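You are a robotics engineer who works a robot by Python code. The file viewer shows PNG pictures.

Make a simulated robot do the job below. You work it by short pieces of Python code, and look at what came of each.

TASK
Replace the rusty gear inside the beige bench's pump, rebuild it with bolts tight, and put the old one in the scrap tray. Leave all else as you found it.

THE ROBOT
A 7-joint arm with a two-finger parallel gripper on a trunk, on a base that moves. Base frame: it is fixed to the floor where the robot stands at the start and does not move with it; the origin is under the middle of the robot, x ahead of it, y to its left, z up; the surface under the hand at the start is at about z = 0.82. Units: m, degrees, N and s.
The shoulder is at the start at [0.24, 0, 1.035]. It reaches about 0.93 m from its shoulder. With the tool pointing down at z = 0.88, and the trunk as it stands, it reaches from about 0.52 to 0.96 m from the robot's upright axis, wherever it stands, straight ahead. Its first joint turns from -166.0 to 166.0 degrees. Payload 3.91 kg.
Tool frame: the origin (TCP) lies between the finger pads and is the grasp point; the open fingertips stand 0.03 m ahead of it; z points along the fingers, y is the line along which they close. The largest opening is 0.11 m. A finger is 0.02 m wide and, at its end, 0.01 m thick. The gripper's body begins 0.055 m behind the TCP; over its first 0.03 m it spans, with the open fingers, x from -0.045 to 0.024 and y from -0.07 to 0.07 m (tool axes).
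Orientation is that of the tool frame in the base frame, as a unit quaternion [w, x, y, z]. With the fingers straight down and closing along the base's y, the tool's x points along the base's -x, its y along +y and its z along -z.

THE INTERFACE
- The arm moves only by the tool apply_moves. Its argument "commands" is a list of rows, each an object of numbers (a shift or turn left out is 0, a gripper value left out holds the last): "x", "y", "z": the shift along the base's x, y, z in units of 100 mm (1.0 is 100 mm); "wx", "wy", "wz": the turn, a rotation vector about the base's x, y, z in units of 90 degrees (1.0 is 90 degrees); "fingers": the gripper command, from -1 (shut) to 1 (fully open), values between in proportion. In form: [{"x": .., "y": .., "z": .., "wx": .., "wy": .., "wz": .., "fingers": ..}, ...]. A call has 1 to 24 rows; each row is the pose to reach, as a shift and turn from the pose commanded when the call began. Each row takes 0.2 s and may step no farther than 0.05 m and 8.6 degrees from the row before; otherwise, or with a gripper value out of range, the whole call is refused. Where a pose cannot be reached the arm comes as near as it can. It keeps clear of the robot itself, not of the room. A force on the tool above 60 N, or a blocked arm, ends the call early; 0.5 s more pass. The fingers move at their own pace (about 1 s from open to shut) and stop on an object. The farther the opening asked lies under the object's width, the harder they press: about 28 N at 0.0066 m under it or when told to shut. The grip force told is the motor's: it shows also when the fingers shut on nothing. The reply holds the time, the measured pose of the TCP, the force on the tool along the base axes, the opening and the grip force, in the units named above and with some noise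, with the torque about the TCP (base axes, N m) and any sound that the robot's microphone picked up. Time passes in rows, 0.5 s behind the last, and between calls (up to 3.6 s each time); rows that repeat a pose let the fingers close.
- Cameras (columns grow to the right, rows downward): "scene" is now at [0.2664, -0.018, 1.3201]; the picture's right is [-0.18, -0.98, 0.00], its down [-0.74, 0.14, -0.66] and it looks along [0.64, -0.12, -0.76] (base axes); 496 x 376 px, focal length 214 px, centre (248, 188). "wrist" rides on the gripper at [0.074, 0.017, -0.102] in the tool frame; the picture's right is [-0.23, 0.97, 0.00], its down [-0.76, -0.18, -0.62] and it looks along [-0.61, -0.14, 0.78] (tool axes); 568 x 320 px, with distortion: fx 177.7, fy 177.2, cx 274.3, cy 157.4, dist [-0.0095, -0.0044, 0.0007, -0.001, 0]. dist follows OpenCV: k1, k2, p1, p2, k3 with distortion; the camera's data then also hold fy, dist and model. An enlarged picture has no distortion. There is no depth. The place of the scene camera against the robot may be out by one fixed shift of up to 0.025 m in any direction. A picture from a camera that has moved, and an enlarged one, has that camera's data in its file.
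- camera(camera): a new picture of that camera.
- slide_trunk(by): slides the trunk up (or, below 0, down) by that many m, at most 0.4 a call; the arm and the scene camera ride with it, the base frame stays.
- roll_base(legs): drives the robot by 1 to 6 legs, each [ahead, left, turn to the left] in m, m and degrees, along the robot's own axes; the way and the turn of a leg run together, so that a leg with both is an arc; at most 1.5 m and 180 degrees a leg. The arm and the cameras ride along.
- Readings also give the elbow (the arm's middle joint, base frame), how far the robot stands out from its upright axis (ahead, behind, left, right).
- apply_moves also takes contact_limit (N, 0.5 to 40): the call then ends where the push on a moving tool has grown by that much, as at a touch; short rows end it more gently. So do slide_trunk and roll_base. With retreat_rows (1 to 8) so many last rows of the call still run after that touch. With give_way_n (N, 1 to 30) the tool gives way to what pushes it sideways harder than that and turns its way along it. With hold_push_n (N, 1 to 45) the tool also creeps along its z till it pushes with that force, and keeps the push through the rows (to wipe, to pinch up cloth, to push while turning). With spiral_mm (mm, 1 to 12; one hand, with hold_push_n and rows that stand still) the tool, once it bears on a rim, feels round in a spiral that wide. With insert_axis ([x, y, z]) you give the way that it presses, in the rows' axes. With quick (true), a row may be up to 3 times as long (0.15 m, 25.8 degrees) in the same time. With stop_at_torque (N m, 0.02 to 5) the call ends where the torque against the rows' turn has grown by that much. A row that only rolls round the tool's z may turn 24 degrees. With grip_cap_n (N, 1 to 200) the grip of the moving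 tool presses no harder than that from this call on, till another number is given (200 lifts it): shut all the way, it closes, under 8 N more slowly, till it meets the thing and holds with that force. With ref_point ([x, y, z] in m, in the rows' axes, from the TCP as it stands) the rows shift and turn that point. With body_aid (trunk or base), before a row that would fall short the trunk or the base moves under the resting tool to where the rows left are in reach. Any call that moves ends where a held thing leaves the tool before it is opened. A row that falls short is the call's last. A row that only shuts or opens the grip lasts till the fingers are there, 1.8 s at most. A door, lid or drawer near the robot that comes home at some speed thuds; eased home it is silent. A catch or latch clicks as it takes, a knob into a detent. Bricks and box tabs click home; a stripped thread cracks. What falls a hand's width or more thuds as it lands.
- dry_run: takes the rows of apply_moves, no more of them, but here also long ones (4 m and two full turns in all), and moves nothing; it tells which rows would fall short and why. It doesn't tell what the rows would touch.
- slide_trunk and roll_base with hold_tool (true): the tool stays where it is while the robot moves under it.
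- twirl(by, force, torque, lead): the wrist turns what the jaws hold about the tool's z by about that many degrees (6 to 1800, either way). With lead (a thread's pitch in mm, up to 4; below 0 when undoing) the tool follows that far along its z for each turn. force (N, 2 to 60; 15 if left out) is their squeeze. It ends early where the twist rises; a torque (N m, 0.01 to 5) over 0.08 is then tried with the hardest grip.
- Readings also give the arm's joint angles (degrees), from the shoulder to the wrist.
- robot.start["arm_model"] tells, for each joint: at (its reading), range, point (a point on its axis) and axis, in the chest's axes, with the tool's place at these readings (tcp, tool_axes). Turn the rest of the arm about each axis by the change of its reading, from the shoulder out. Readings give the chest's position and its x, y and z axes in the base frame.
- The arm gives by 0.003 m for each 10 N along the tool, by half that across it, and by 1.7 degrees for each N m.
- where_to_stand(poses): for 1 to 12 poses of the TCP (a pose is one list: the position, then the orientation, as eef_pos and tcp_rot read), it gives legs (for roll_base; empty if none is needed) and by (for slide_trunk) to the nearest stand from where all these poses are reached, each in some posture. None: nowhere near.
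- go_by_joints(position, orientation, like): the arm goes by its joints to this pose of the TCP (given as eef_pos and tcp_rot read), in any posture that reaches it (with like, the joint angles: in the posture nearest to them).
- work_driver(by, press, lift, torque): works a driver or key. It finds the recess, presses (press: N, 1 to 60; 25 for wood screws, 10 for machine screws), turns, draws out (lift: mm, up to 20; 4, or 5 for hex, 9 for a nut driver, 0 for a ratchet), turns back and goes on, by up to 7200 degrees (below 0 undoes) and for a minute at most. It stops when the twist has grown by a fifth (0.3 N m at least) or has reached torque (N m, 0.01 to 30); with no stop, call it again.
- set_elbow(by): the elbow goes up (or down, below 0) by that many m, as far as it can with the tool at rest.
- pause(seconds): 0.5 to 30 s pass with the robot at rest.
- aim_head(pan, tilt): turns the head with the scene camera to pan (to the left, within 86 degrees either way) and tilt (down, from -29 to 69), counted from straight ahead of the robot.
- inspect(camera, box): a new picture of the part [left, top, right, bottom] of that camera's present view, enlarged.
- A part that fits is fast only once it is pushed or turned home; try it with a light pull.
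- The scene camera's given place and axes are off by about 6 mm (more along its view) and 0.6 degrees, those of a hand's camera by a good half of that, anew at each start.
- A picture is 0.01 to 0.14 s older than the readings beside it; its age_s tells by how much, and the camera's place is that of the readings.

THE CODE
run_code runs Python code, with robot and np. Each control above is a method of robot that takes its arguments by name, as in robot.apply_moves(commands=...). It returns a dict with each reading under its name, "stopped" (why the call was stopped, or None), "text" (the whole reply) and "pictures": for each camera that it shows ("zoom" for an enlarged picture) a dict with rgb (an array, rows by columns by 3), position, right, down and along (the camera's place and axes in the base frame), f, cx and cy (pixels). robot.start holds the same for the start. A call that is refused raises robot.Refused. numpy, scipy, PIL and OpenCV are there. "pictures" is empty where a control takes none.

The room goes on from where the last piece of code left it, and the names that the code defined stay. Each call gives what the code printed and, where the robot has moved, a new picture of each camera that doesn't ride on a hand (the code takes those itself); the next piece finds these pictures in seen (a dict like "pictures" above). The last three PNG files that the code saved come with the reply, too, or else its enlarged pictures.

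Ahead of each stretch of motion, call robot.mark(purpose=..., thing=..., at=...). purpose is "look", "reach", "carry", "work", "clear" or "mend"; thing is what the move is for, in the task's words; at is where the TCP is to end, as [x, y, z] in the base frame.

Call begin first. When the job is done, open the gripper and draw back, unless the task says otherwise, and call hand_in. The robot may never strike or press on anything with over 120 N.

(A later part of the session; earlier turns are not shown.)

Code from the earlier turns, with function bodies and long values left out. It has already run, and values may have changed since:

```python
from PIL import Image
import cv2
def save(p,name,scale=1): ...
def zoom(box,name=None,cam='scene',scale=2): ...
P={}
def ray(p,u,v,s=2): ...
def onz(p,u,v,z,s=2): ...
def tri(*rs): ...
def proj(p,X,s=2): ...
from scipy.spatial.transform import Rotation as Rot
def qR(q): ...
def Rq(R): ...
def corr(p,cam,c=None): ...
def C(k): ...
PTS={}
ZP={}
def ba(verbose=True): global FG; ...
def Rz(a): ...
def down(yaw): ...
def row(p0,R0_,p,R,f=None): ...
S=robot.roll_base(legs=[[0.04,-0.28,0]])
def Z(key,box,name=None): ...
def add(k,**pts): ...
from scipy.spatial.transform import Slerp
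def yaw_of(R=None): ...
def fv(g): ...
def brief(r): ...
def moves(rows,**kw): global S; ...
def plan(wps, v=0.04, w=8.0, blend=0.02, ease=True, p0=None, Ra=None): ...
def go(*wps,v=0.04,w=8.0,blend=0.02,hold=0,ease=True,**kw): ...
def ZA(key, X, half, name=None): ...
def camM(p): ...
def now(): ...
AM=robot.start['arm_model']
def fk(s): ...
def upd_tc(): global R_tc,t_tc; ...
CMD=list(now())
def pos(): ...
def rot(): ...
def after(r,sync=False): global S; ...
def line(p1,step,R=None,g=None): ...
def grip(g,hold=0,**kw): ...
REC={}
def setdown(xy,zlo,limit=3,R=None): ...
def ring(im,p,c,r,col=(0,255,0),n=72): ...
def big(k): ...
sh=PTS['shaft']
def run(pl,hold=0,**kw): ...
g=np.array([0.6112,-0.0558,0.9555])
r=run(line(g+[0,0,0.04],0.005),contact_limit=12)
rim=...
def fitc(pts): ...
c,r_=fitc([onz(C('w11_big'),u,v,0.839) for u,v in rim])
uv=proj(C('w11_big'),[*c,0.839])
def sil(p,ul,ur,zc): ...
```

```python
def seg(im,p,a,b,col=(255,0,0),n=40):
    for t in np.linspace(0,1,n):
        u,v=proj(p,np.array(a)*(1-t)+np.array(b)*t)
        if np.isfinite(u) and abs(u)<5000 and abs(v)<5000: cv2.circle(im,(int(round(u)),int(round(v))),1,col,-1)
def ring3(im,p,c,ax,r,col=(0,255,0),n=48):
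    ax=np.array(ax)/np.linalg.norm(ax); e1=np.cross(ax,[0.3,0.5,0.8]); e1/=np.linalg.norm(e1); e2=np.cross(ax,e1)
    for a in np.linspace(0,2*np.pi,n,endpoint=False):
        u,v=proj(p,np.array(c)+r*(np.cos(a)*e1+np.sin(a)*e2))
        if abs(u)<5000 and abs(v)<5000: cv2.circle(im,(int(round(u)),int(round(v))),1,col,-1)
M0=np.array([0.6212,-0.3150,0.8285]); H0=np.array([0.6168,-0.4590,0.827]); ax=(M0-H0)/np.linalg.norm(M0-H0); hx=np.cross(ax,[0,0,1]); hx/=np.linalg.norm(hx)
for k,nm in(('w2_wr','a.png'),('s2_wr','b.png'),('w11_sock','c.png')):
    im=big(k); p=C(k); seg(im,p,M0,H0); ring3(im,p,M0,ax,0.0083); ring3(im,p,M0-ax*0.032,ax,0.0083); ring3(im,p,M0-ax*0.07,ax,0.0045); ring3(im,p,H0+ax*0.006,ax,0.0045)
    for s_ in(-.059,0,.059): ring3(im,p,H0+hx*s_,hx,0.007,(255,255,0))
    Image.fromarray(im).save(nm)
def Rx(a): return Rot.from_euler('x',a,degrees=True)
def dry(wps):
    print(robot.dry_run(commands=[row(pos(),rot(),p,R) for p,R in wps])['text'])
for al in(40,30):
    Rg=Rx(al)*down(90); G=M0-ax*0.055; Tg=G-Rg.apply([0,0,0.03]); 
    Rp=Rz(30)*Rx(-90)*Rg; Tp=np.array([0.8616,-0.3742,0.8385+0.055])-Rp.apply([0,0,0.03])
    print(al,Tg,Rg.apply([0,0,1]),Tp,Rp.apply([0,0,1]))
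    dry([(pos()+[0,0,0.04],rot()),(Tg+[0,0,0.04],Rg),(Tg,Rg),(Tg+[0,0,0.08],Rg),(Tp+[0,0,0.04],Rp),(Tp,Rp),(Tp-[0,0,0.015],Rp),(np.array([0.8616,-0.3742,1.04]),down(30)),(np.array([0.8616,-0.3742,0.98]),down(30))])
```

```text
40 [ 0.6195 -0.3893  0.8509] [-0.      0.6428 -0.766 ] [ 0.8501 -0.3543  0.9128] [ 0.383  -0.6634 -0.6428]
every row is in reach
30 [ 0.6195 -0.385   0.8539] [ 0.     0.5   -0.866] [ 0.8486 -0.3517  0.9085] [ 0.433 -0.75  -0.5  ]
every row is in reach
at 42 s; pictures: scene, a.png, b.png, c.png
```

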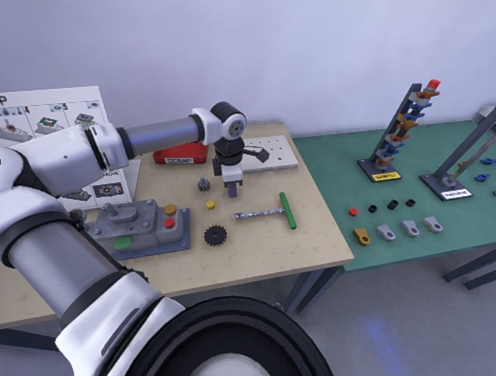

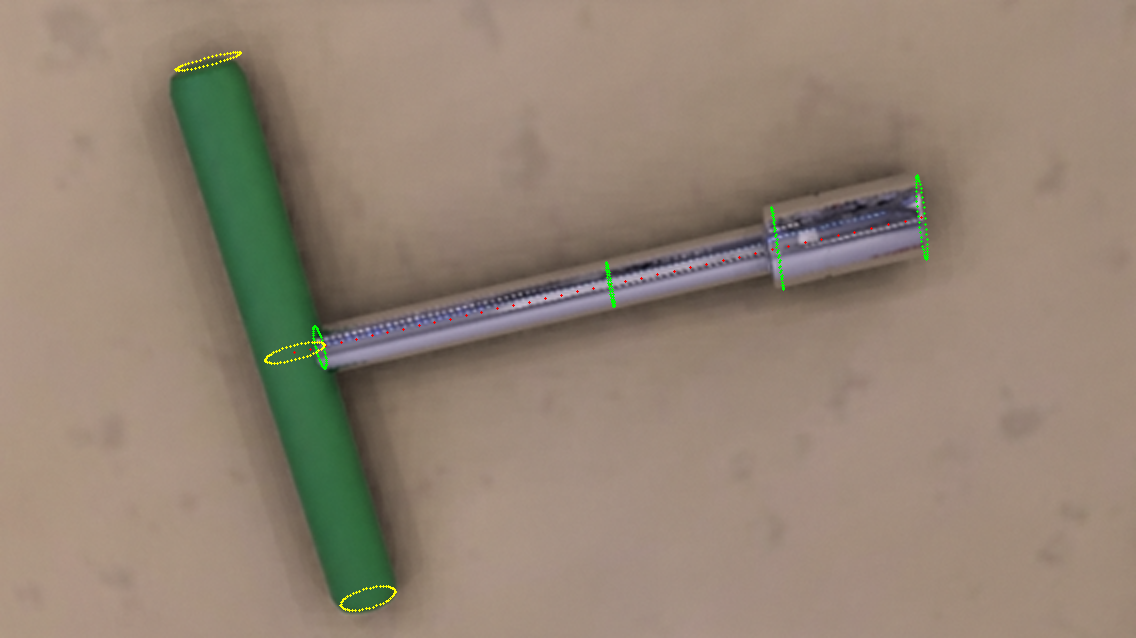

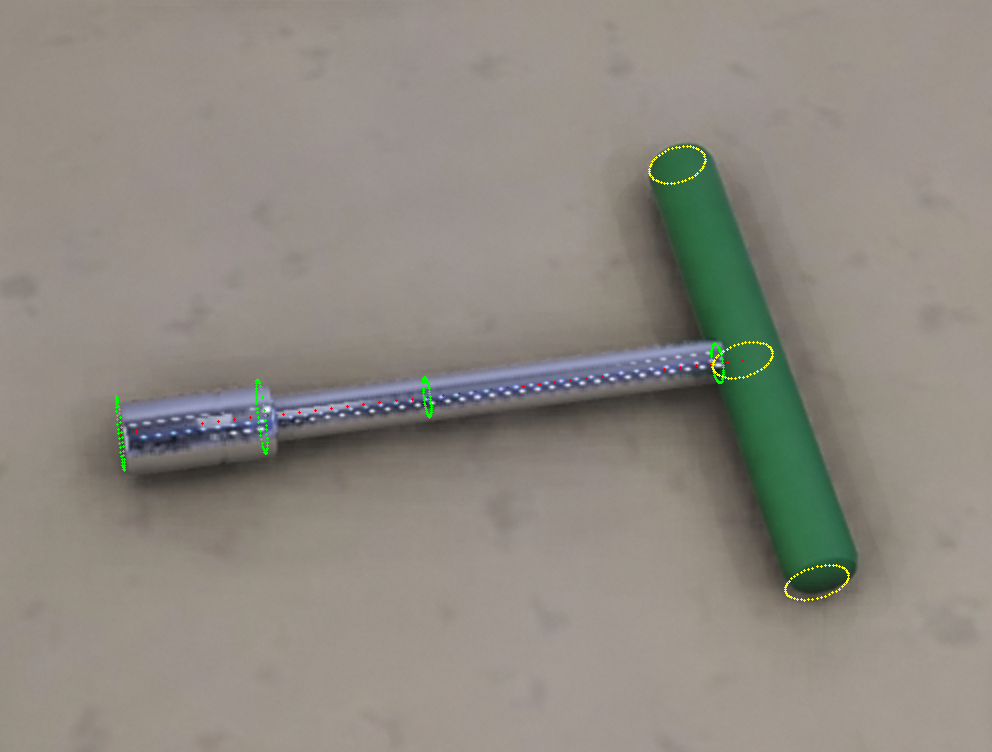

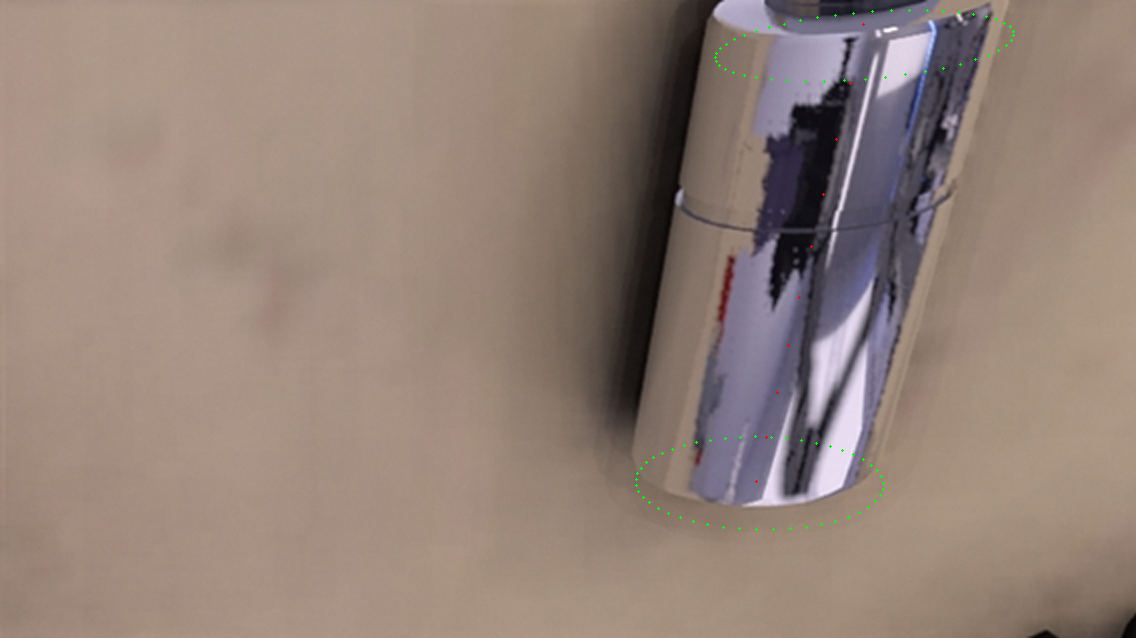

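```python
M0=np.array([0.6213,-0.3163,0.8283]); H0=np.array([0.617,-0.4598,0.828]); ax=(M0-H0)/np.linalg.norm(M0-H0)
wy=np.degrees(np.arctan2(-ax[0],ax[1])); print(wy)
Rg=Rz(wy)*Rx(35)*down(90); G=M0-ax*0.058+[0,0,-0.0008]; Tg=G-Rg.apply([0,0,0.03]); print(Tg)
robot.mark(purpose='reach',thing='T-wrench, by its shaft',at=list(Tg))
grip(0.032)
go(([0.71,-0.32,0.895],None,0.032),(Tg+[0.03,0,0.055],Rz(wy)*Rx(28)*down(90),0.028),(Tg+[0,0,0.022],Rg),blend=0.03)
Z('w12_all',[0,0,568,320],'a.png'); ZA('w12',G,80,'b.png'); ZA('s12',G,42,'c.png');
```

```text
-1.7163634260652123
[ 0.619  -0.3915  0.852 ]
t 42.4 p [ 0.7108 -0.321   0.8526] err [ 0.8 -1.  -0.1] yaw 90.0 tilt [-0.1 -0.2] F [-0.2, -1.0, 0.7] T [0.02, -0.03, 0.01] gap 0.0317 0.0 J [-52.6, 101.6, 93.5, 117.6, 81.1, 81.6, 26.2]
   > mean force: [0.05, -0.08, 0.26]
   > joints allow a turn about the tool's z of: [140.0, -200.0]
t 44.3 p [ 0.618  -0.3909  0.8728] err [-1.1  0.6 -1.1] yaw 88.3 tilt [ 0.9 32.8] F [0.3, 0.8, 0.7] T [0.01, 0.03, -0.02] gap 0.0279 0.1 J [-23.3, 114.7, 103.5, 122.3, 74.1, 101.2, -0.8]
   > joints allow a turn about the tool's z of: [170.0, -170.0]
at 44 s; pictures: scene, a.png, b.png, c.png
```

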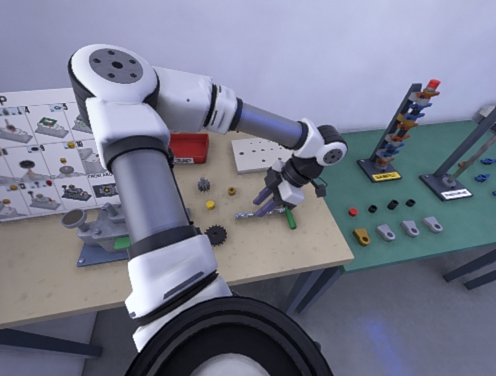

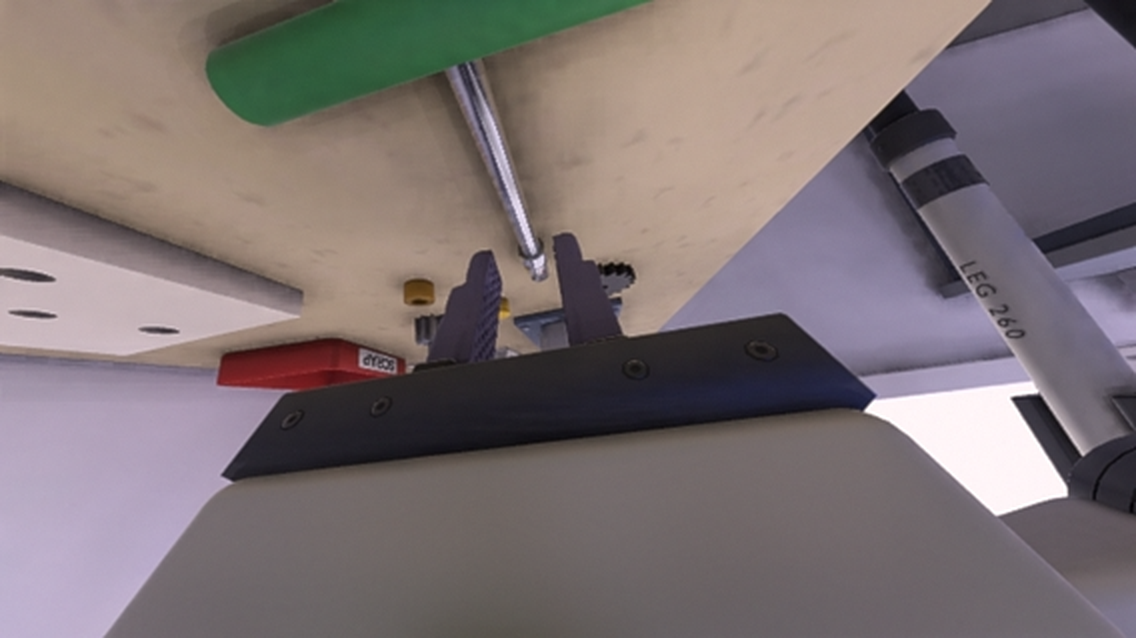

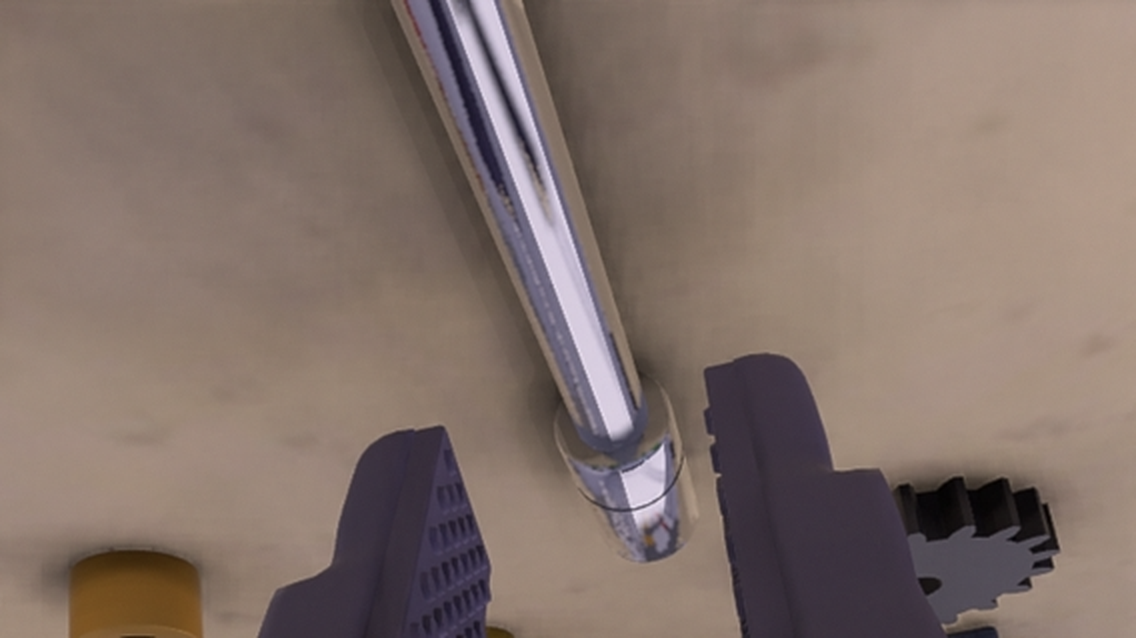

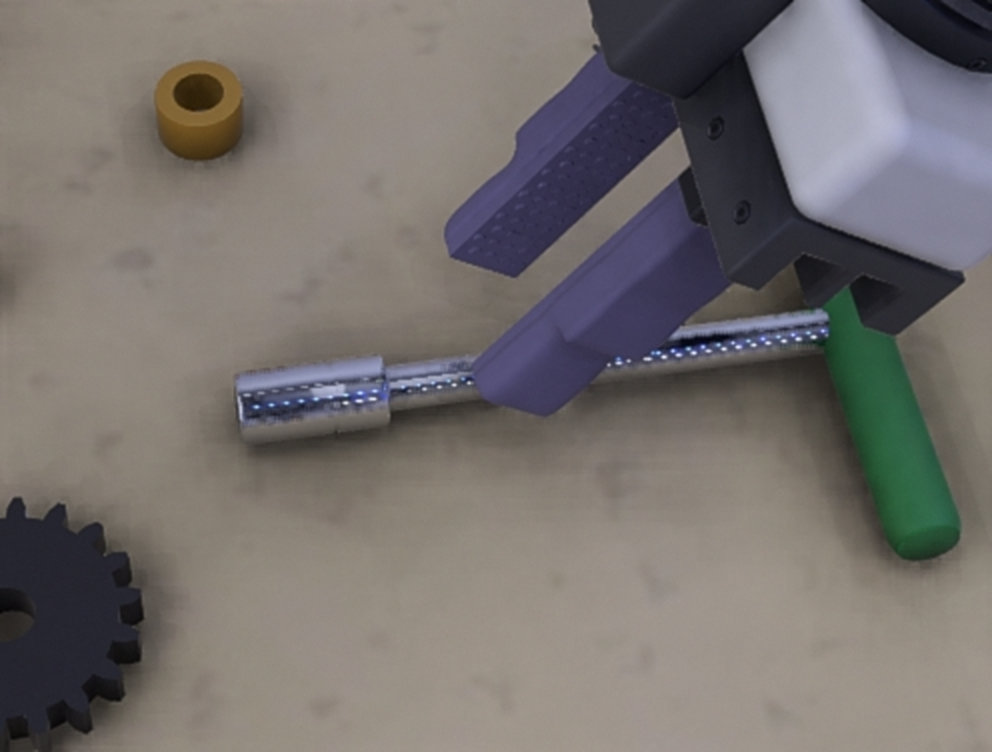

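```python
print(proj(C('w12'),M0-ax*0.034),proj(C('w12'),M0-ax*0.09))
run(line(Tg,0.004),contact_limit=4)
grip(0,hold=1)
pG,RG=now(); REC['wr_from']=(pG,RG,pos(),rot())
ZA('s13',G+[0,-0.01,0],42,'a.png'); Z('w13_all',[0,0,568,320])
robot.mark(purpose='carry',thing='T-wrench: stand it in the rack for a regrip',at=[0.85,-0.352,0.905])
go((Tg+[0,0,0.05],),v=0.02)
ZA('s14',G+[0,-0.01,0.05],48,'b.png'); Z('w14_all',[0,0,568,320],'c.png');
```

```text
[602.732  422.1498] [500.6955 138.1735]
t 45.9 p [ 0.6189 -0.3905  0.8522] err [-0.2  1.   0.2] yaw 88.1 tilt [ 0.8 32.7] F [0.1, 0.0, -0.2] T [0.03, 0.0, 0.03] gap 0.0279 0.0 J [-22.4, 112.8, 106.1, 122.2, 76.4, 99.9, -1.8]
   > joints allow a turn about the tool's z of: [170.0, -170.0]
t 46.9 p [ 0.6189 -0.3906  0.8521] err [-0.2  0.9  0.2] yaw 88.1 tilt [ 0.8 32.8] F [-0.9, 1.2, -0.3] T [0.01, 0.04, 0.01] gap 0.0096 28.2 J [-22.4, 112.8, 106.1, 122.2, 76.4, 99.9, -1.8]
   > mean force: [0.12, 0.16, -0.04]
   > joints allow a turn about the tool's z of: [170.0, -170.0]
t 48.1 p [ 0.6194 -0.3904  0.901 ] err [ 0.4  1.  -0.9] yaw 88.3 tilt [ 0.9 32.8] F [0.3, 0.1, -1.4] T [0.11, -0.01, 0.01] gap 0.0096 27.8 J [-24.8, 117.1, 100.2, 122.0, 71.2, 102.9, 0.8]
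   > joints allow a turn about the tool's z of: [170.0, -170.0]
at 48 s; pictures: scene, a.png, b.png, c.png
```

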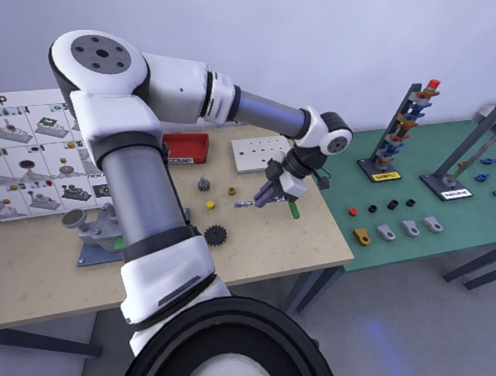

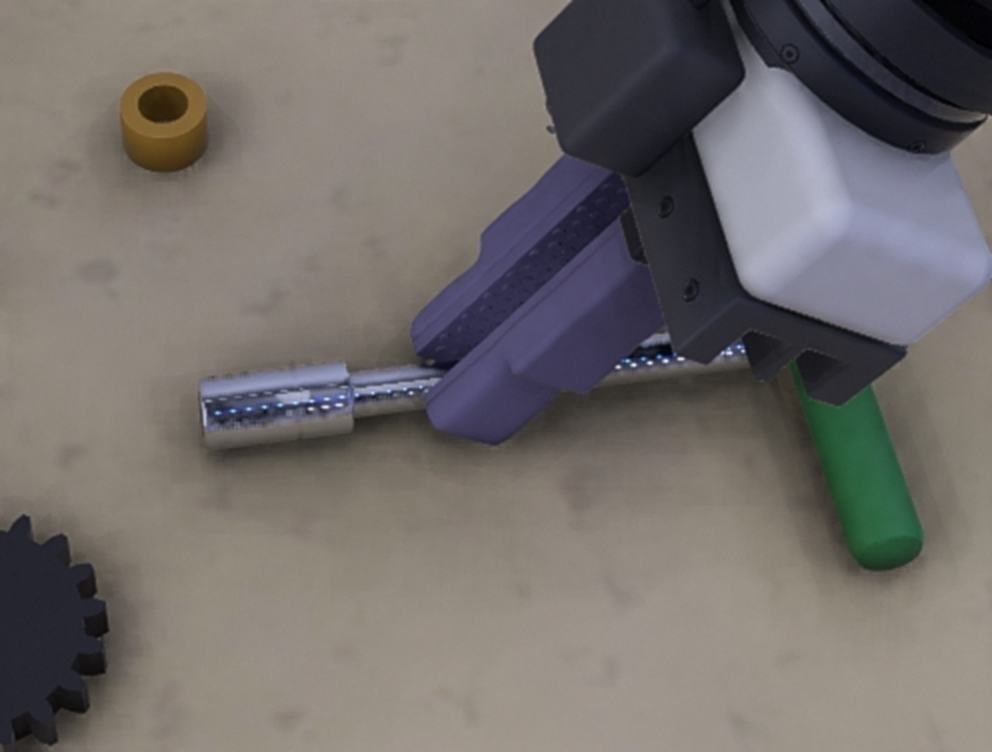

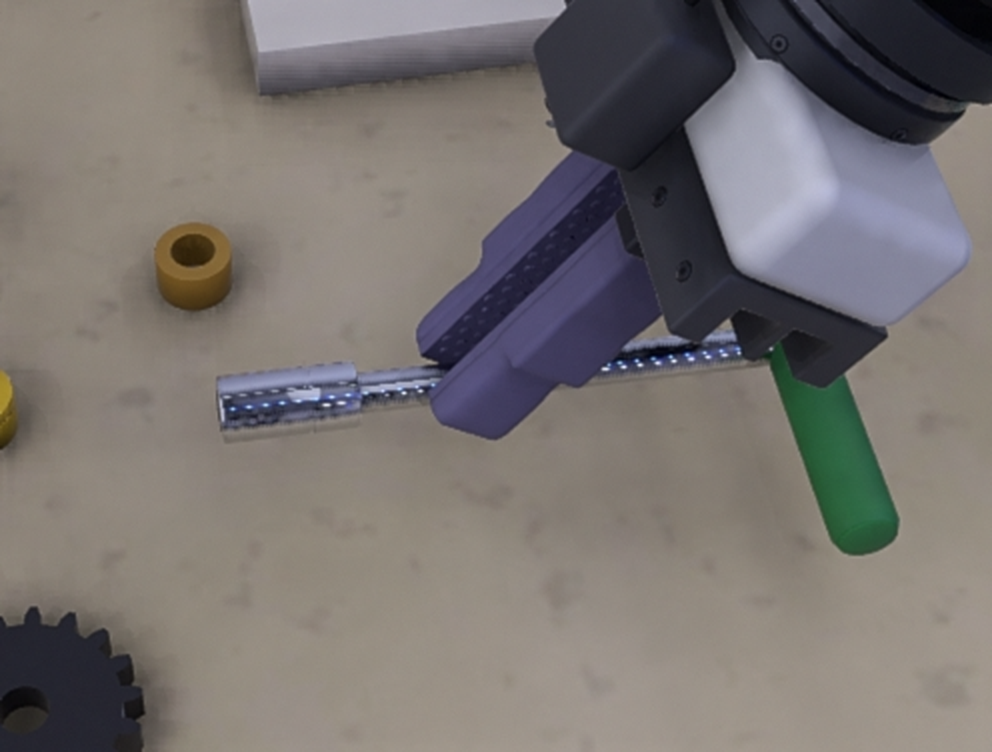

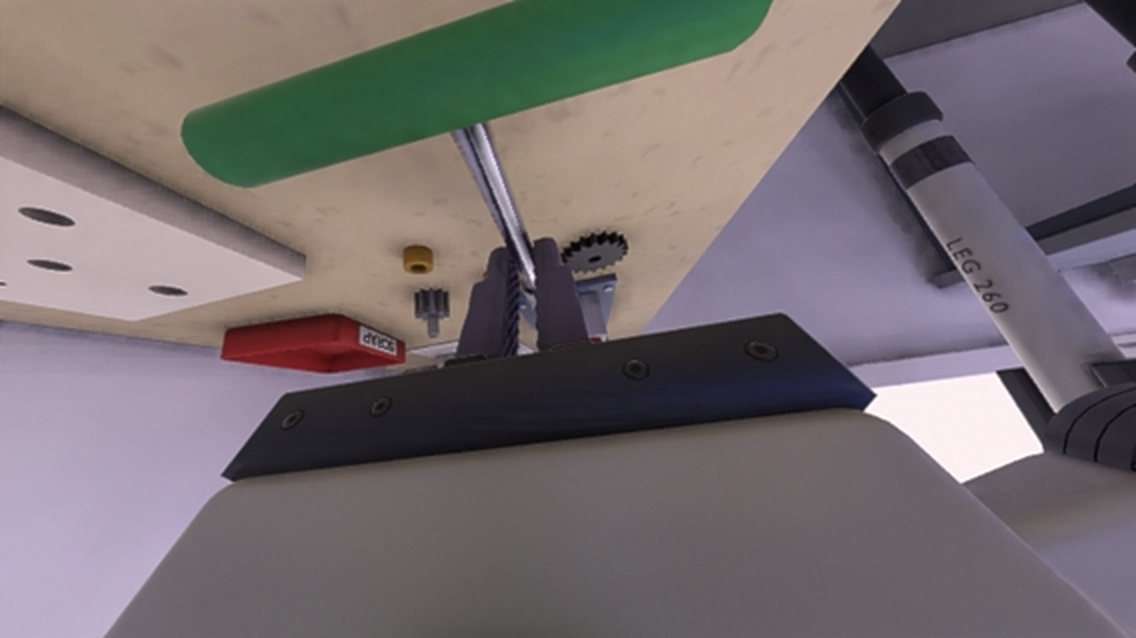

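```python
def gmask(k):
    a=np.asarray(P[k]['rgb']).astype(float); return (a[...,1]>1.3*a[...,0])&(a[...,1]>1.1*a[...,2])
def gcen(k):
    m=gmask(k); m[200:]=False; v,u=np.nonzero(m); return u.mean().round(2),v.mean().round(2),m.sum()
print(gcen('w13_all'),gcen('w14_all'))
m_t=RG.inv().apply(M0-pG); a_t=RG.inv().apply(ax); print(m_t,a_t); m_t[1]=0; a_t[1]=0; a_t/=np.linalg.norm(a_t)
def upright(yaw):
    R=Rz(yaw)*Rx(-55)*down(90); d=R.apply(a_t); c=np.cross(d,[0,0,-1]); return Rot.from_rotvec(c/np.linalg.norm(c)*np.arcsin(np.linalg.norm(c)))*R
HB=np.array([0.8616,-0.3742,0.8385])
Rp=upright(20); Tp=HB-Rp.apply(m_t); print(Tp)
mid=Slerp([0,1],Rot.concatenate([rot(),Rp]))
go(([0.68,-0.38,0.95],mid(0.35)),(Tp+[-0.02,0,0.05],mid(0.95)),(Tp+[0,0,0.006],Rp),blend=0.04,w=7)
Z('w15_all',[0,0,568,320],'a.png'); print(gcen('w15_all')); ZA('s15',HB+[0,0,0.02],30,'b.png'); ZA('w15',HB,48,'c.png');
```

```text
(np.float64(229.88), np.float64(39.42), np.int64(12474)) (np.float64(229.33), np.float64(39.48), np.int64(12444))
[-0.0473 -0.0004  0.062 ] [-0.8215 -0.0006  0.5702]
[ 0.8534 -0.3517  0.9127]
t 52.5 p [ 0.8395 -0.3502  0.9524] err [2.8 1.9 2.4] yaw 107.9 tilt [ 15.8 -42.4] F [-0.3, 0.0, -1.1] T [0.05, 0.0, -0.02] gap 0.0096 27.5 J [-57.1, 79.2, 74.7, 101.6, 73.1, 60.8, 32.3]
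   > joints allow a turn about the tool's z of: [140.0, -250.0]
   > the forearm leant on something, up to 74 N
   > hardest press of base, trunk or arm so far: 69 N
   > stops so far: 1
   > stopped in row 16: the arm was blocked (forearm on something outside); the commanded pose is now the measured one
(np.float64(230.07), np.float64(38.94), np.int64(12691))
at 53 s; hardest press of base, trunk or arm so far: 69 N; pictures: scene, a.png, b.png, c.png
```

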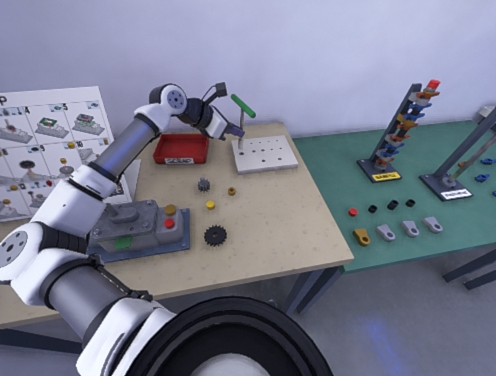

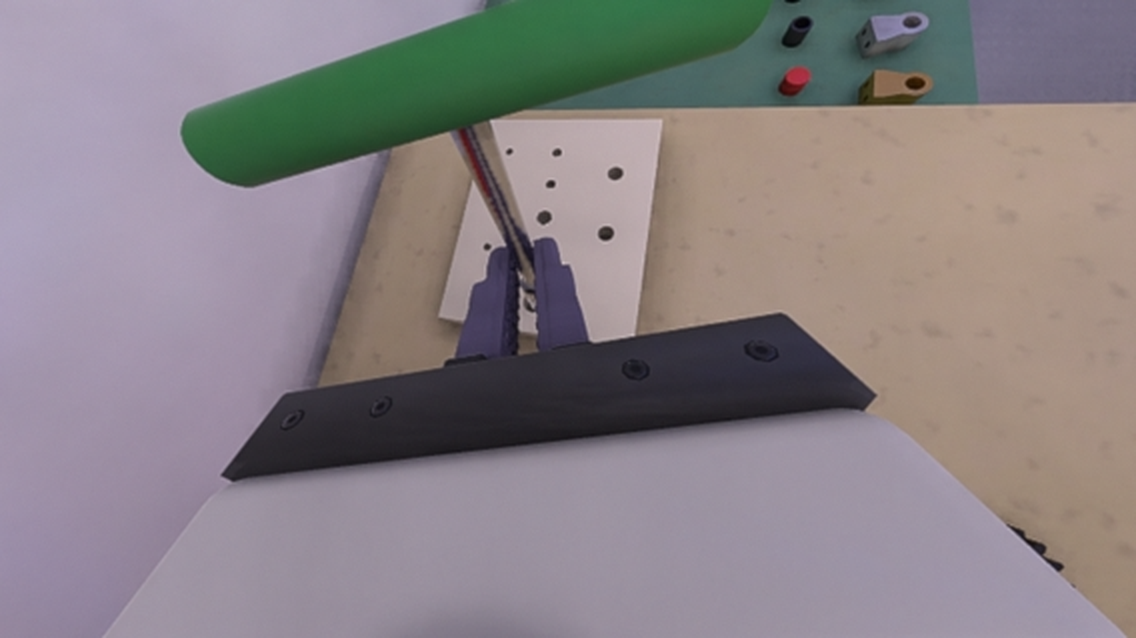

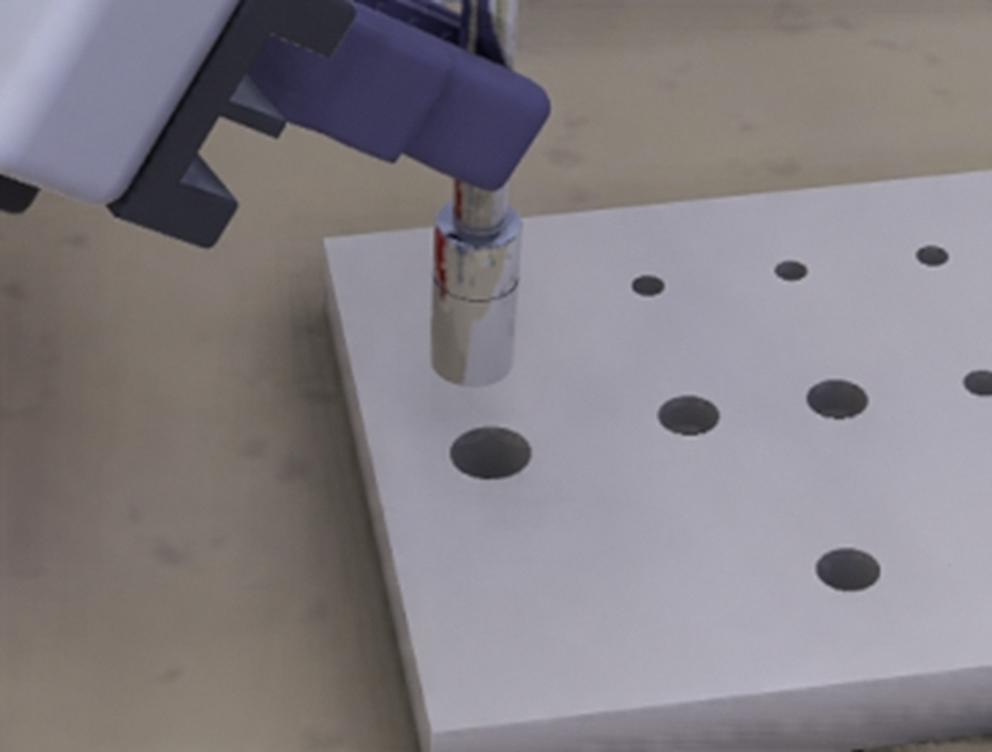

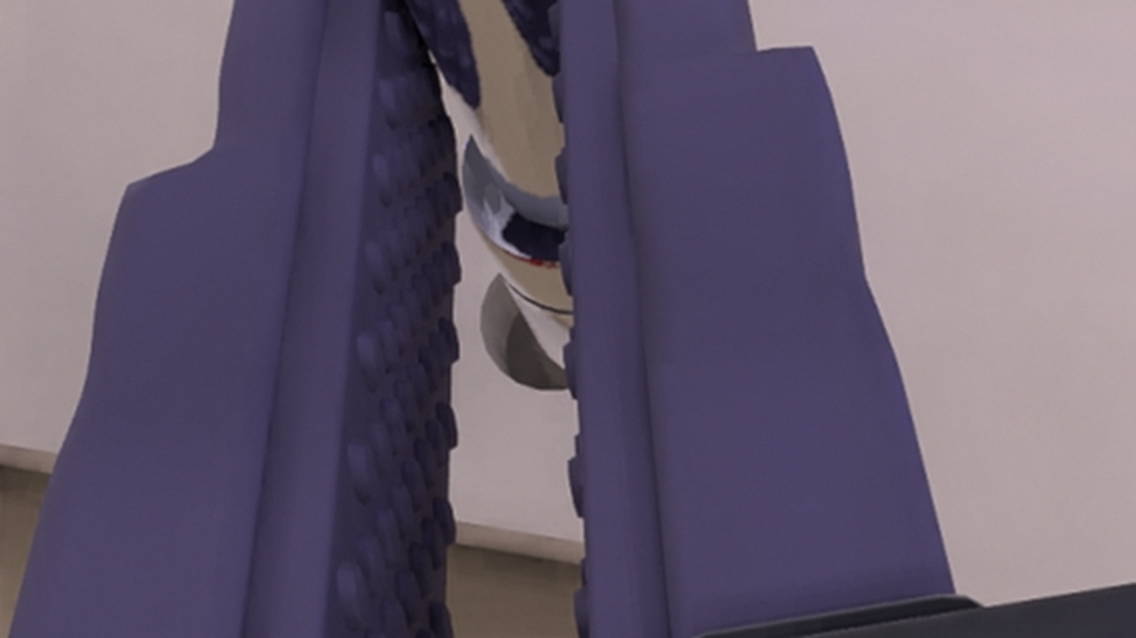

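```python
print(S['text'])
def links(J,s=None):
    s=S if s is None else s
    pts=[]; Ch=Rot.from_matrix(np.array(s['chest axes']).T)
    for k in list(range(1,7))+[7]:
        p=np.array(AM['point'][k] if k<7 else AM['tcp'])
        for i in range(min(k,7)-1,-1,-1):
            Q=Rot.from_rotvec(np.array(AM['axis'][i])*np.radians(J[i]-AM['at'][i])); p=Q.apply(p-AM['point'][i])+AM['point'][i]
        pts.append(Ch.apply(p)+s['chest position'])
    return np.array(pts)
L=links(S['joint angles']); print(L)
def dseg(X,a,b):
    t=np.clip((X-a)@(b-a)/((b-a)@(b-a)),0,1); return np.linalg.norm(a+t*(b-a)-X),a+t*(b-a)
for n,X in(('shaft',PTS['shaft']),('strainer',np.array([0.611,0.025,0.93]))): print(n,dseg(X,L[3],L[4]),dseg(X,L[2],L[3]))
ZA('s16',[0.611,-0.056,0.93],45,'a.png');
```

```text
clock: 52.5
eef_pos: [0.8391, -0.3493, 0.9503]
tcp_rot: [0.246, 0.731, -0.523, 0.363]
force: [-0.3, 0.0, -1.1]
ft_torque: [0.05, 0.0, -0.02]
finger_gap: 0.0096
finger_force: 27.5
joint angles: [-57.1, 79.2, 74.7, 101.6, 73.1, 60.8, 32.3]
elbow: [0.5017, 0.0074, 0.9767]
joints allow a turn about the tool's z of: [140.0, -250.0]
the forearm leant on something, up to 74 N
trunk travel left (down, up): [-0.55, 0.132]
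robot x, y, heading: [0.0398, -0.2731, 0.0]
stands out: [0.841, 0.34, 0.356, 0.34]
chest position: [0.1805, -0.2736, 1.036]
chest axes: [[1.0, 0.0013, -0.0003], [-0.0013, 1.0, 0.0], [0.0003, 0.0, 1.0]]
head pan, tilt: [-10.6, 49.0]
hardest press of base, trunk or arm so far: 69 N
stops so far: 1
stopped in row 16: the arm was blocked (forearm on something outside); the commanded pose is now the measured one
[[ 0.2805 -0.2735  1.036 ]
 [ 0.338  -0.1843  1.0157]
 [ 0.5018  0.0067  0.9776]
 [ 0.6082 -0.0416  1.0066]
 [ 0.7828 -0.1977  1.0779]
 [ 0.8021 -0.2493  1.0348]
 [ 0.8394 -0.3489  0.9516]]
shaft (np.float64(0.05300833509621671), array([ 0.6082, -0.0416,  1.0066])) (np.float64(0.05285283659147595), array([ 0.6046, -0.04  ,  1.0056]))
strainer (np.float64(0.10153389312840086), array([ 0.6082, -0.0416,  1.0066])) (np.float64(0.09214881385446447), array([ 0.5705, -0.0245,  0.9963]))
at 53 s; hardest press of base, trunk or arm so far: 69 N; pictures: a.png
```

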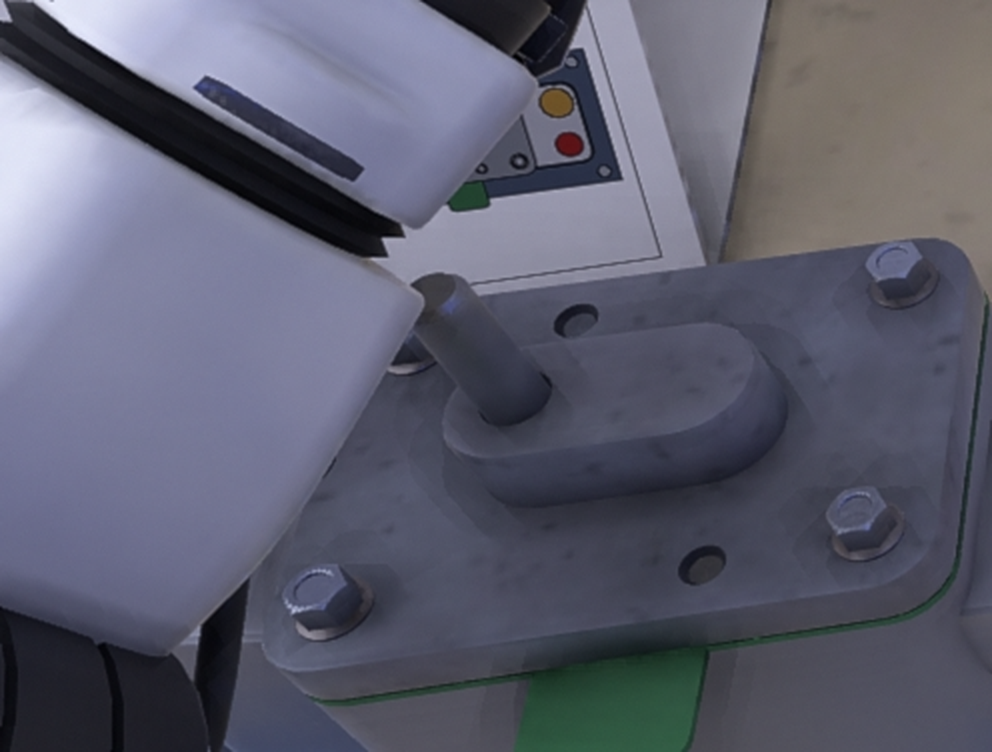

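```python
robot.mark(purpose='mend',thing='raise the elbow off the pump shaft',at=list(now()[0]))
CMD[:]=now()
_after=after
def after(r,sync=False):
    r=_after(r,sync); L=links(r['joint angles'],r)
    print('   elbow',r['elbow'],'forearm-shaft %.3f'%min(dseg(PTS['shaft'],L[3],L[4])[0],dseg(PTS['shaft'],L[2],L[3])[0])); return r
after(robot.set_elbow(by=0.2))
Z('w16_all',[0,0,568,320]); print(gcen('w16_all')); ZA('s16',[0.611,-0.04,0.93],50,'a.png');
```

```text
t 54.4 p [ 0.8387 -0.3511  0.9518] err [-0.8 -0.9 -0.6] yaw 107.9 tilt [ 15.8 -42.3] F [0.2, 0.3, -0.7] T [0.02, 0.01, 0.01] gap 0.0096 28.0 J [-57.3, 113.9, 104.4, 101.6, 21.0, 34.4, 64.4]
   > hardest press of base, trunk or arm so far: 69 N
   > stops so far: 1
   elbow [0.4879, -0.0122, 1.1724] forearm-shaft 0.185
(np.float64(230.0), np.float64(38.67), np.int64(12665))
at 54 s; hardest press of base, trunk or arm so far: 69 N; pictures: scene, a.png
```

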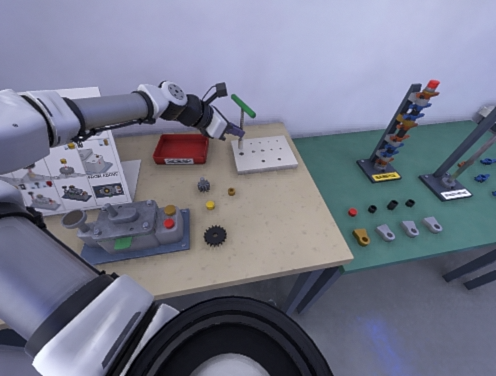

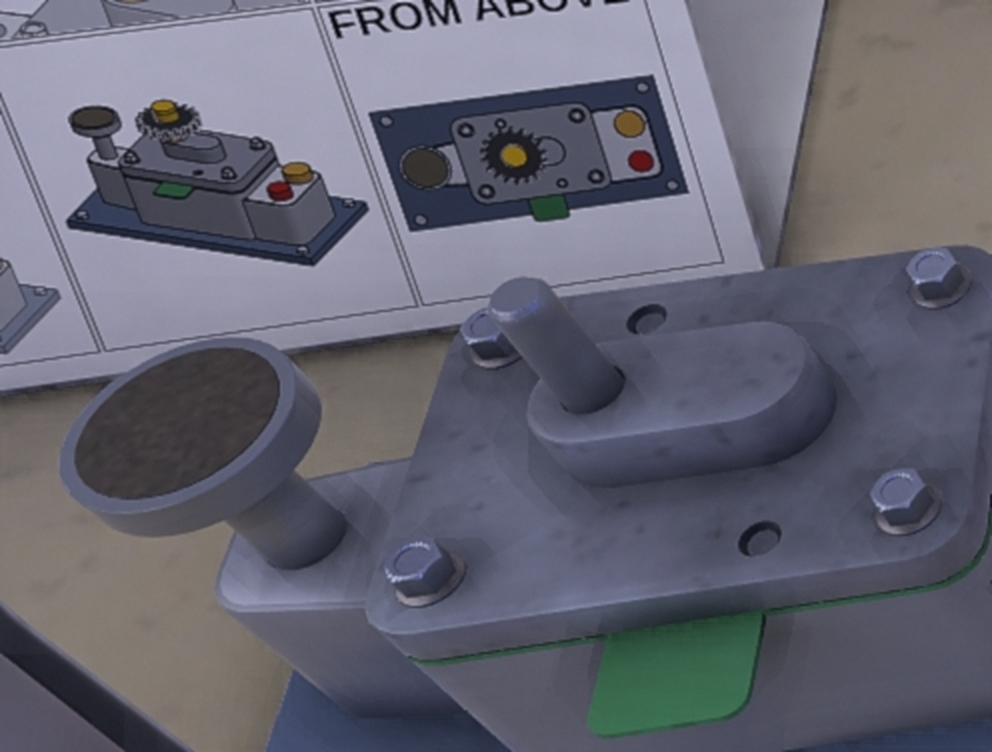

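```python
CH=np.array([0.1803,-0.2733,1.0355])
def fkj(J):
    T=Rot.identity(); t=np.zeros(3); ps=[];axs=[]
    for i in range(7):
        pt=np.array(AM['point'][i]); a=np.array(AM['axis'][i]); ps.append(T.apply(pt)+t+CH); axs.append(T.apply(a))
        Q=Rot.from_rotvec(a*np.radians(J[i]-AM['at'][i])); t=T.apply(pt-Q.apply(pt))+t; T=T*Q
    return T.apply(AM['tcp'])+t+CH,T*Rot.from_matrix(np.array(AM['tool_axes']).T),np.array(ps),np.array(axs)
RNG=np.array(AM['range'])
def predict(pl,J=None,show=True):
    J=np.array(S['joint angles'] if J is None else J,float); worst=9; out=[]
    for p,R,*_ in pl:
        for it in range(6):
            q,Q,ps,axs=fkj(J); e=np.r_[p-q,(R*Q.inv()).as_rotvec()]
            A=np.r_[np.cross(axs,q-ps).T,axs.T]; d=np.degrees(A.T@np.linalg.solve(A@A.T+1e-6*np.eye(6),e))
            bad=((J+d)<RNG[:,0])|((J+d)>RNG[:,1])
            if bad.any():
                A[:,bad]=0; d=np.degrees(A.T@np.linalg.solve(A@A.T+1e-5*np.eye(6),e))
            J=np.clip(J+d*(0.5 if it<2 else 1),RNG[:,0],RNG[:,1])
        ps=fkj(J)[2]; ds=min(dseg(PTS['shaft'],ps[3],ps[4])[0],dseg(PTS['shaft'],ps[4],ps[5])[0],dseg(PTS['shaft'],ps[2],ps[3])[0])
        dsh=min(min(dseg(X,ps[3],ps[4])[0],dseg(X,ps[4],ps[5])[0]) for X in np.linspace([0.735,-0.037,0.82],[0.84,-0.037,1.09],8))
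        out.append((ds,dsh,ps[3][2]))
    out=np.array(out)
    if show: print('pred J',J.round(0),'min shaft %.3f sheet %.3f elbow z %.3f'%tuple(out.min(0)))
    return J
old=plan([([0.68,-0.38,0.95],mid(0.35)),(Tp+[-0.02,0,0.05],mid(0.95)),(Tp+[0,0,0.006],Rp)],blend=0.04,w=7,p0=Tg+[0,0,0.05],Ra=Rg)
predict(old[:16],[-24.8,117.1,100.2,122.0,71.2,102.9,0.8])
robot.mark(purpose='carry',thing='T-wrench: stand it in the rack for a regrip',at=[0.853,-0.352,0.90])
pl=plan([(Tp+[0,0,0.02],Rp),(Tp+[0,0,0.003],Rp)],v=0.02); predict(pl); run(pl,hold=1)
def chk(k,m,a,name):
    p,R=now(); im=big(k); c=C(k); M=p+R.apply(m); d=R.apply(a); ring3(im,c,M,d,0.0083); ring3(im,c,M-d*0.0335,d,0.0083); ring(im,c,HB,0.0085,(255,0,0),40); Image.fromarray(im).save(name); print('mouth',M,'axis',np.degrees(d[:2]))
ZA('s17',HB+[0,0,0.015],21); chk('s17',m_t,a_t,'a.png'); ZA('w17',HB,40); chk('w17',m_t,a_t,'b.png')
```

```text
pred J [-57.  75.  77.  99.  73.  58.  36.] min shaft 0.021 sheet 0.126 elbow z 0.952
pred J [-56. 107. 106.  99.  22.  33.  67.] min shaft 0.144 sheet 0.139 elbow z 1.134
t 55.4 p [ 0.8534 -0.3525  0.9162] err [ 0.  -0.8  0.4] yaw 109.9 tilt [ 16.1 -44.1] F [0.6, 0.2, -1.4] T [-0.03, -0.01, -0.01] gap 0.0096 27.9 J [-55.8, 107.2, 106.0, 99.0, 22.5, 32.9, 66.9]
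   > joints allow a turn about the tool's z of: [130.0, -270.0]
   > hardest press of base, trunk or arm so far: 69 N
   > stops so far: 1
   elbow [0.502, -0.0061, 1.1316] forearm-shaft 0.144
mouth [ 0.8617 -0.3748  0.8418] axis [0.0344 0.1973]
mouth [ 0.8617 -0.3748  0.8418] axis [0.0344 0.1973]
at 55 s; hardest press of base, trunk or arm so far: 69 N; pictures: scene, a.png, b.png
```

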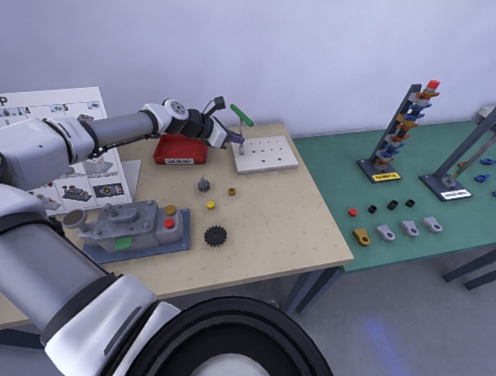

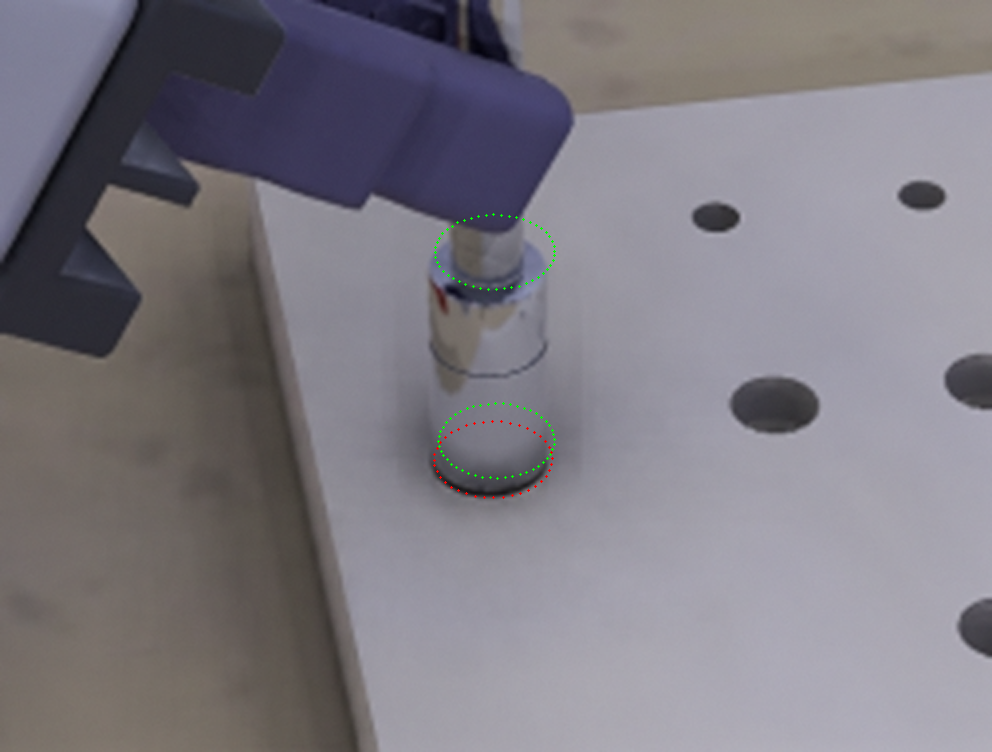

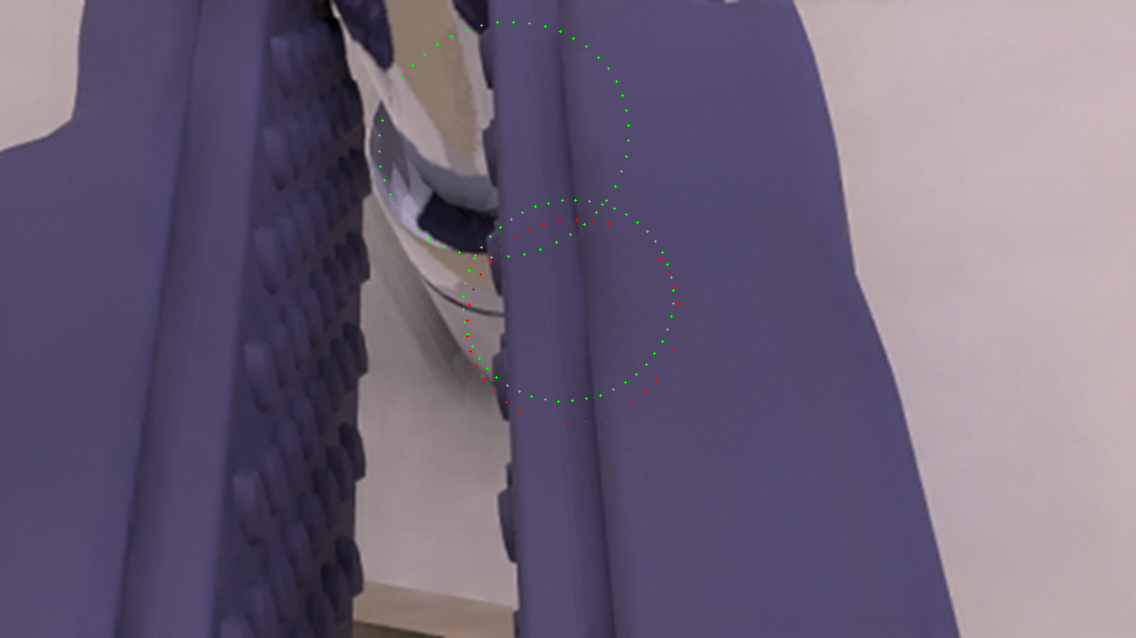

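```python
p0=pos().copy()
run(line(p0+[0,0,-0.02],0.001),contact_limit=3)
ZA('s18',HB+[0,0,0.015],21); chk('s18',m_t,a_t,'a.png'); Z('w18_all',[0,0,568,320]); print(gcen('w18_all'))
```

```text
t 56.4 p [ 0.8534 -0.3524  0.916 ] err [ 0.  -0.7  0.3] yaw 109.9 tilt [ 16.2 -44.1] F [-0.5, 0.0, -0.1] T [0.0, 0.0, 0.0] gap 0.0096 28.0 J [-55.8, 107.2, 105.9, 99.0, 22.5, 32.9, 66.9]
   > joints allow a turn about the tool's z of: [130.0, -270.0]
   > hardest press of base, trunk or arm so far: 69 N
   > stops so far: 1
   > stopped in row 3: the force on the tool changed by as much as was asked; the commanded pose now lies on the row's line, as far along as the tool got
   elbow [0.502, -0.0061, 1.1316] forearm-shaft 0.144
mouth [ 0.8617 -0.3747  0.8417] axis [0.0523 0.1863]
(np.float64(229.14), np.float64(38.53), np.int64(12523))
at 56 s; hardest press of base, trunk or arm so far: 69 N; pictures: scene, a.png
```

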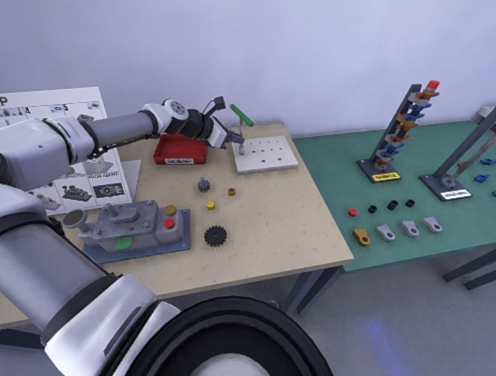

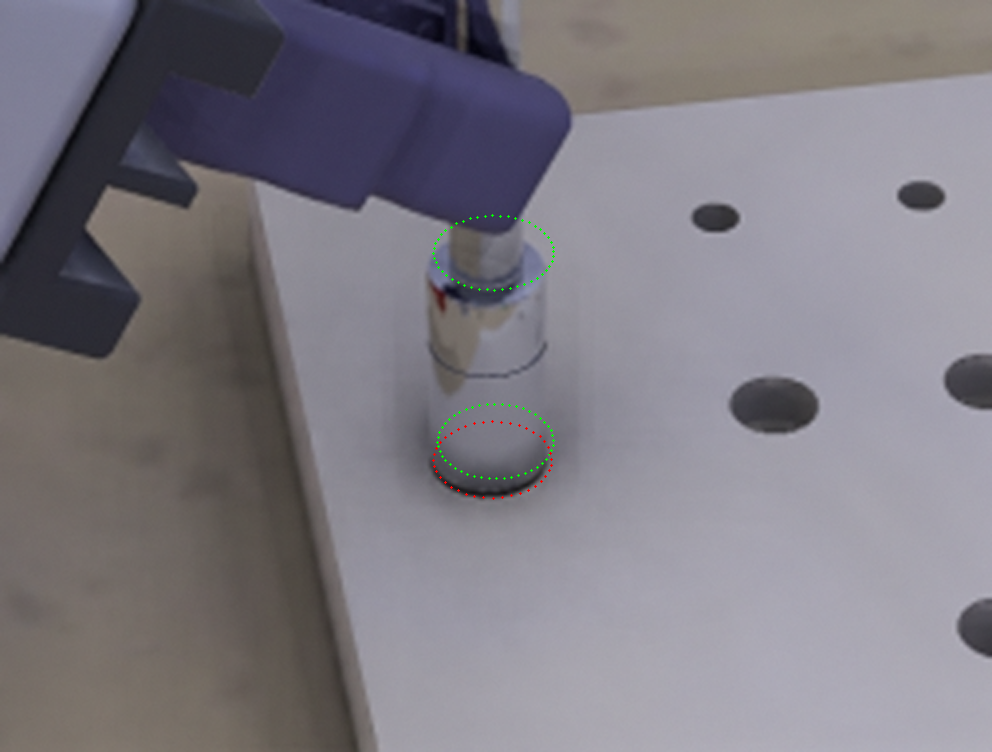

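```python
def spiral(mm,push,axis=(0,0,-1),n=3):
    r=robot.apply_moves(commands=[{} for _ in range(n)] if False else [dict(x=0.0) for _ in range(n)],hold_push_n=push,spiral_mm=mm,insert_axis=list(axis)); return after(r,sync=True)
spiral(2,6)
ZA('s18',HB+[0,0,0.015],21); chk('s18',m_t,a_t,'a.png'); Z('w18_all',[0,0,568,320]); print(gcen('w18_all'))
```

```text
t 61.2 p [ 0.8518 -0.3512  0.8995] err [0. 0. 0.] yaw 110.3 tilt [ 16.1 -44.2] F [0.0, 0.5, 0.8] T [0.05, -0.01, 0.02] gap 0.0096 28.1 J [-55.8, 105.5, 106.7, 99.3, 23.5, 32.0, 67.3]
   > mean force: [-0.05, 0.38, 2.05]
   > joints allow a turn about the tool's z of: [130.0, -280.0]
   > the tool went since the first touch: [-0.0016, 0.0, -0.015]
   > hardest press of base, trunk or arm so far: 69 N
   > stops so far: 1
   > stopped in row 3: it sank and bears again, or is held from two sides; the commanded pose is now the measured one
   elbow [0.5053, -0.0038, 1.1207] forearm-shaft 0.131
mouth [ 0.8599 -0.3738  0.8253] axis [-0.1069 -0.0658]
(np.float64(228.84), np.float64(38.27), np.int64(12502))
at 61 s; hardest press of base, trunk or arm so far: 69 N; pictures: scene, a.png
```

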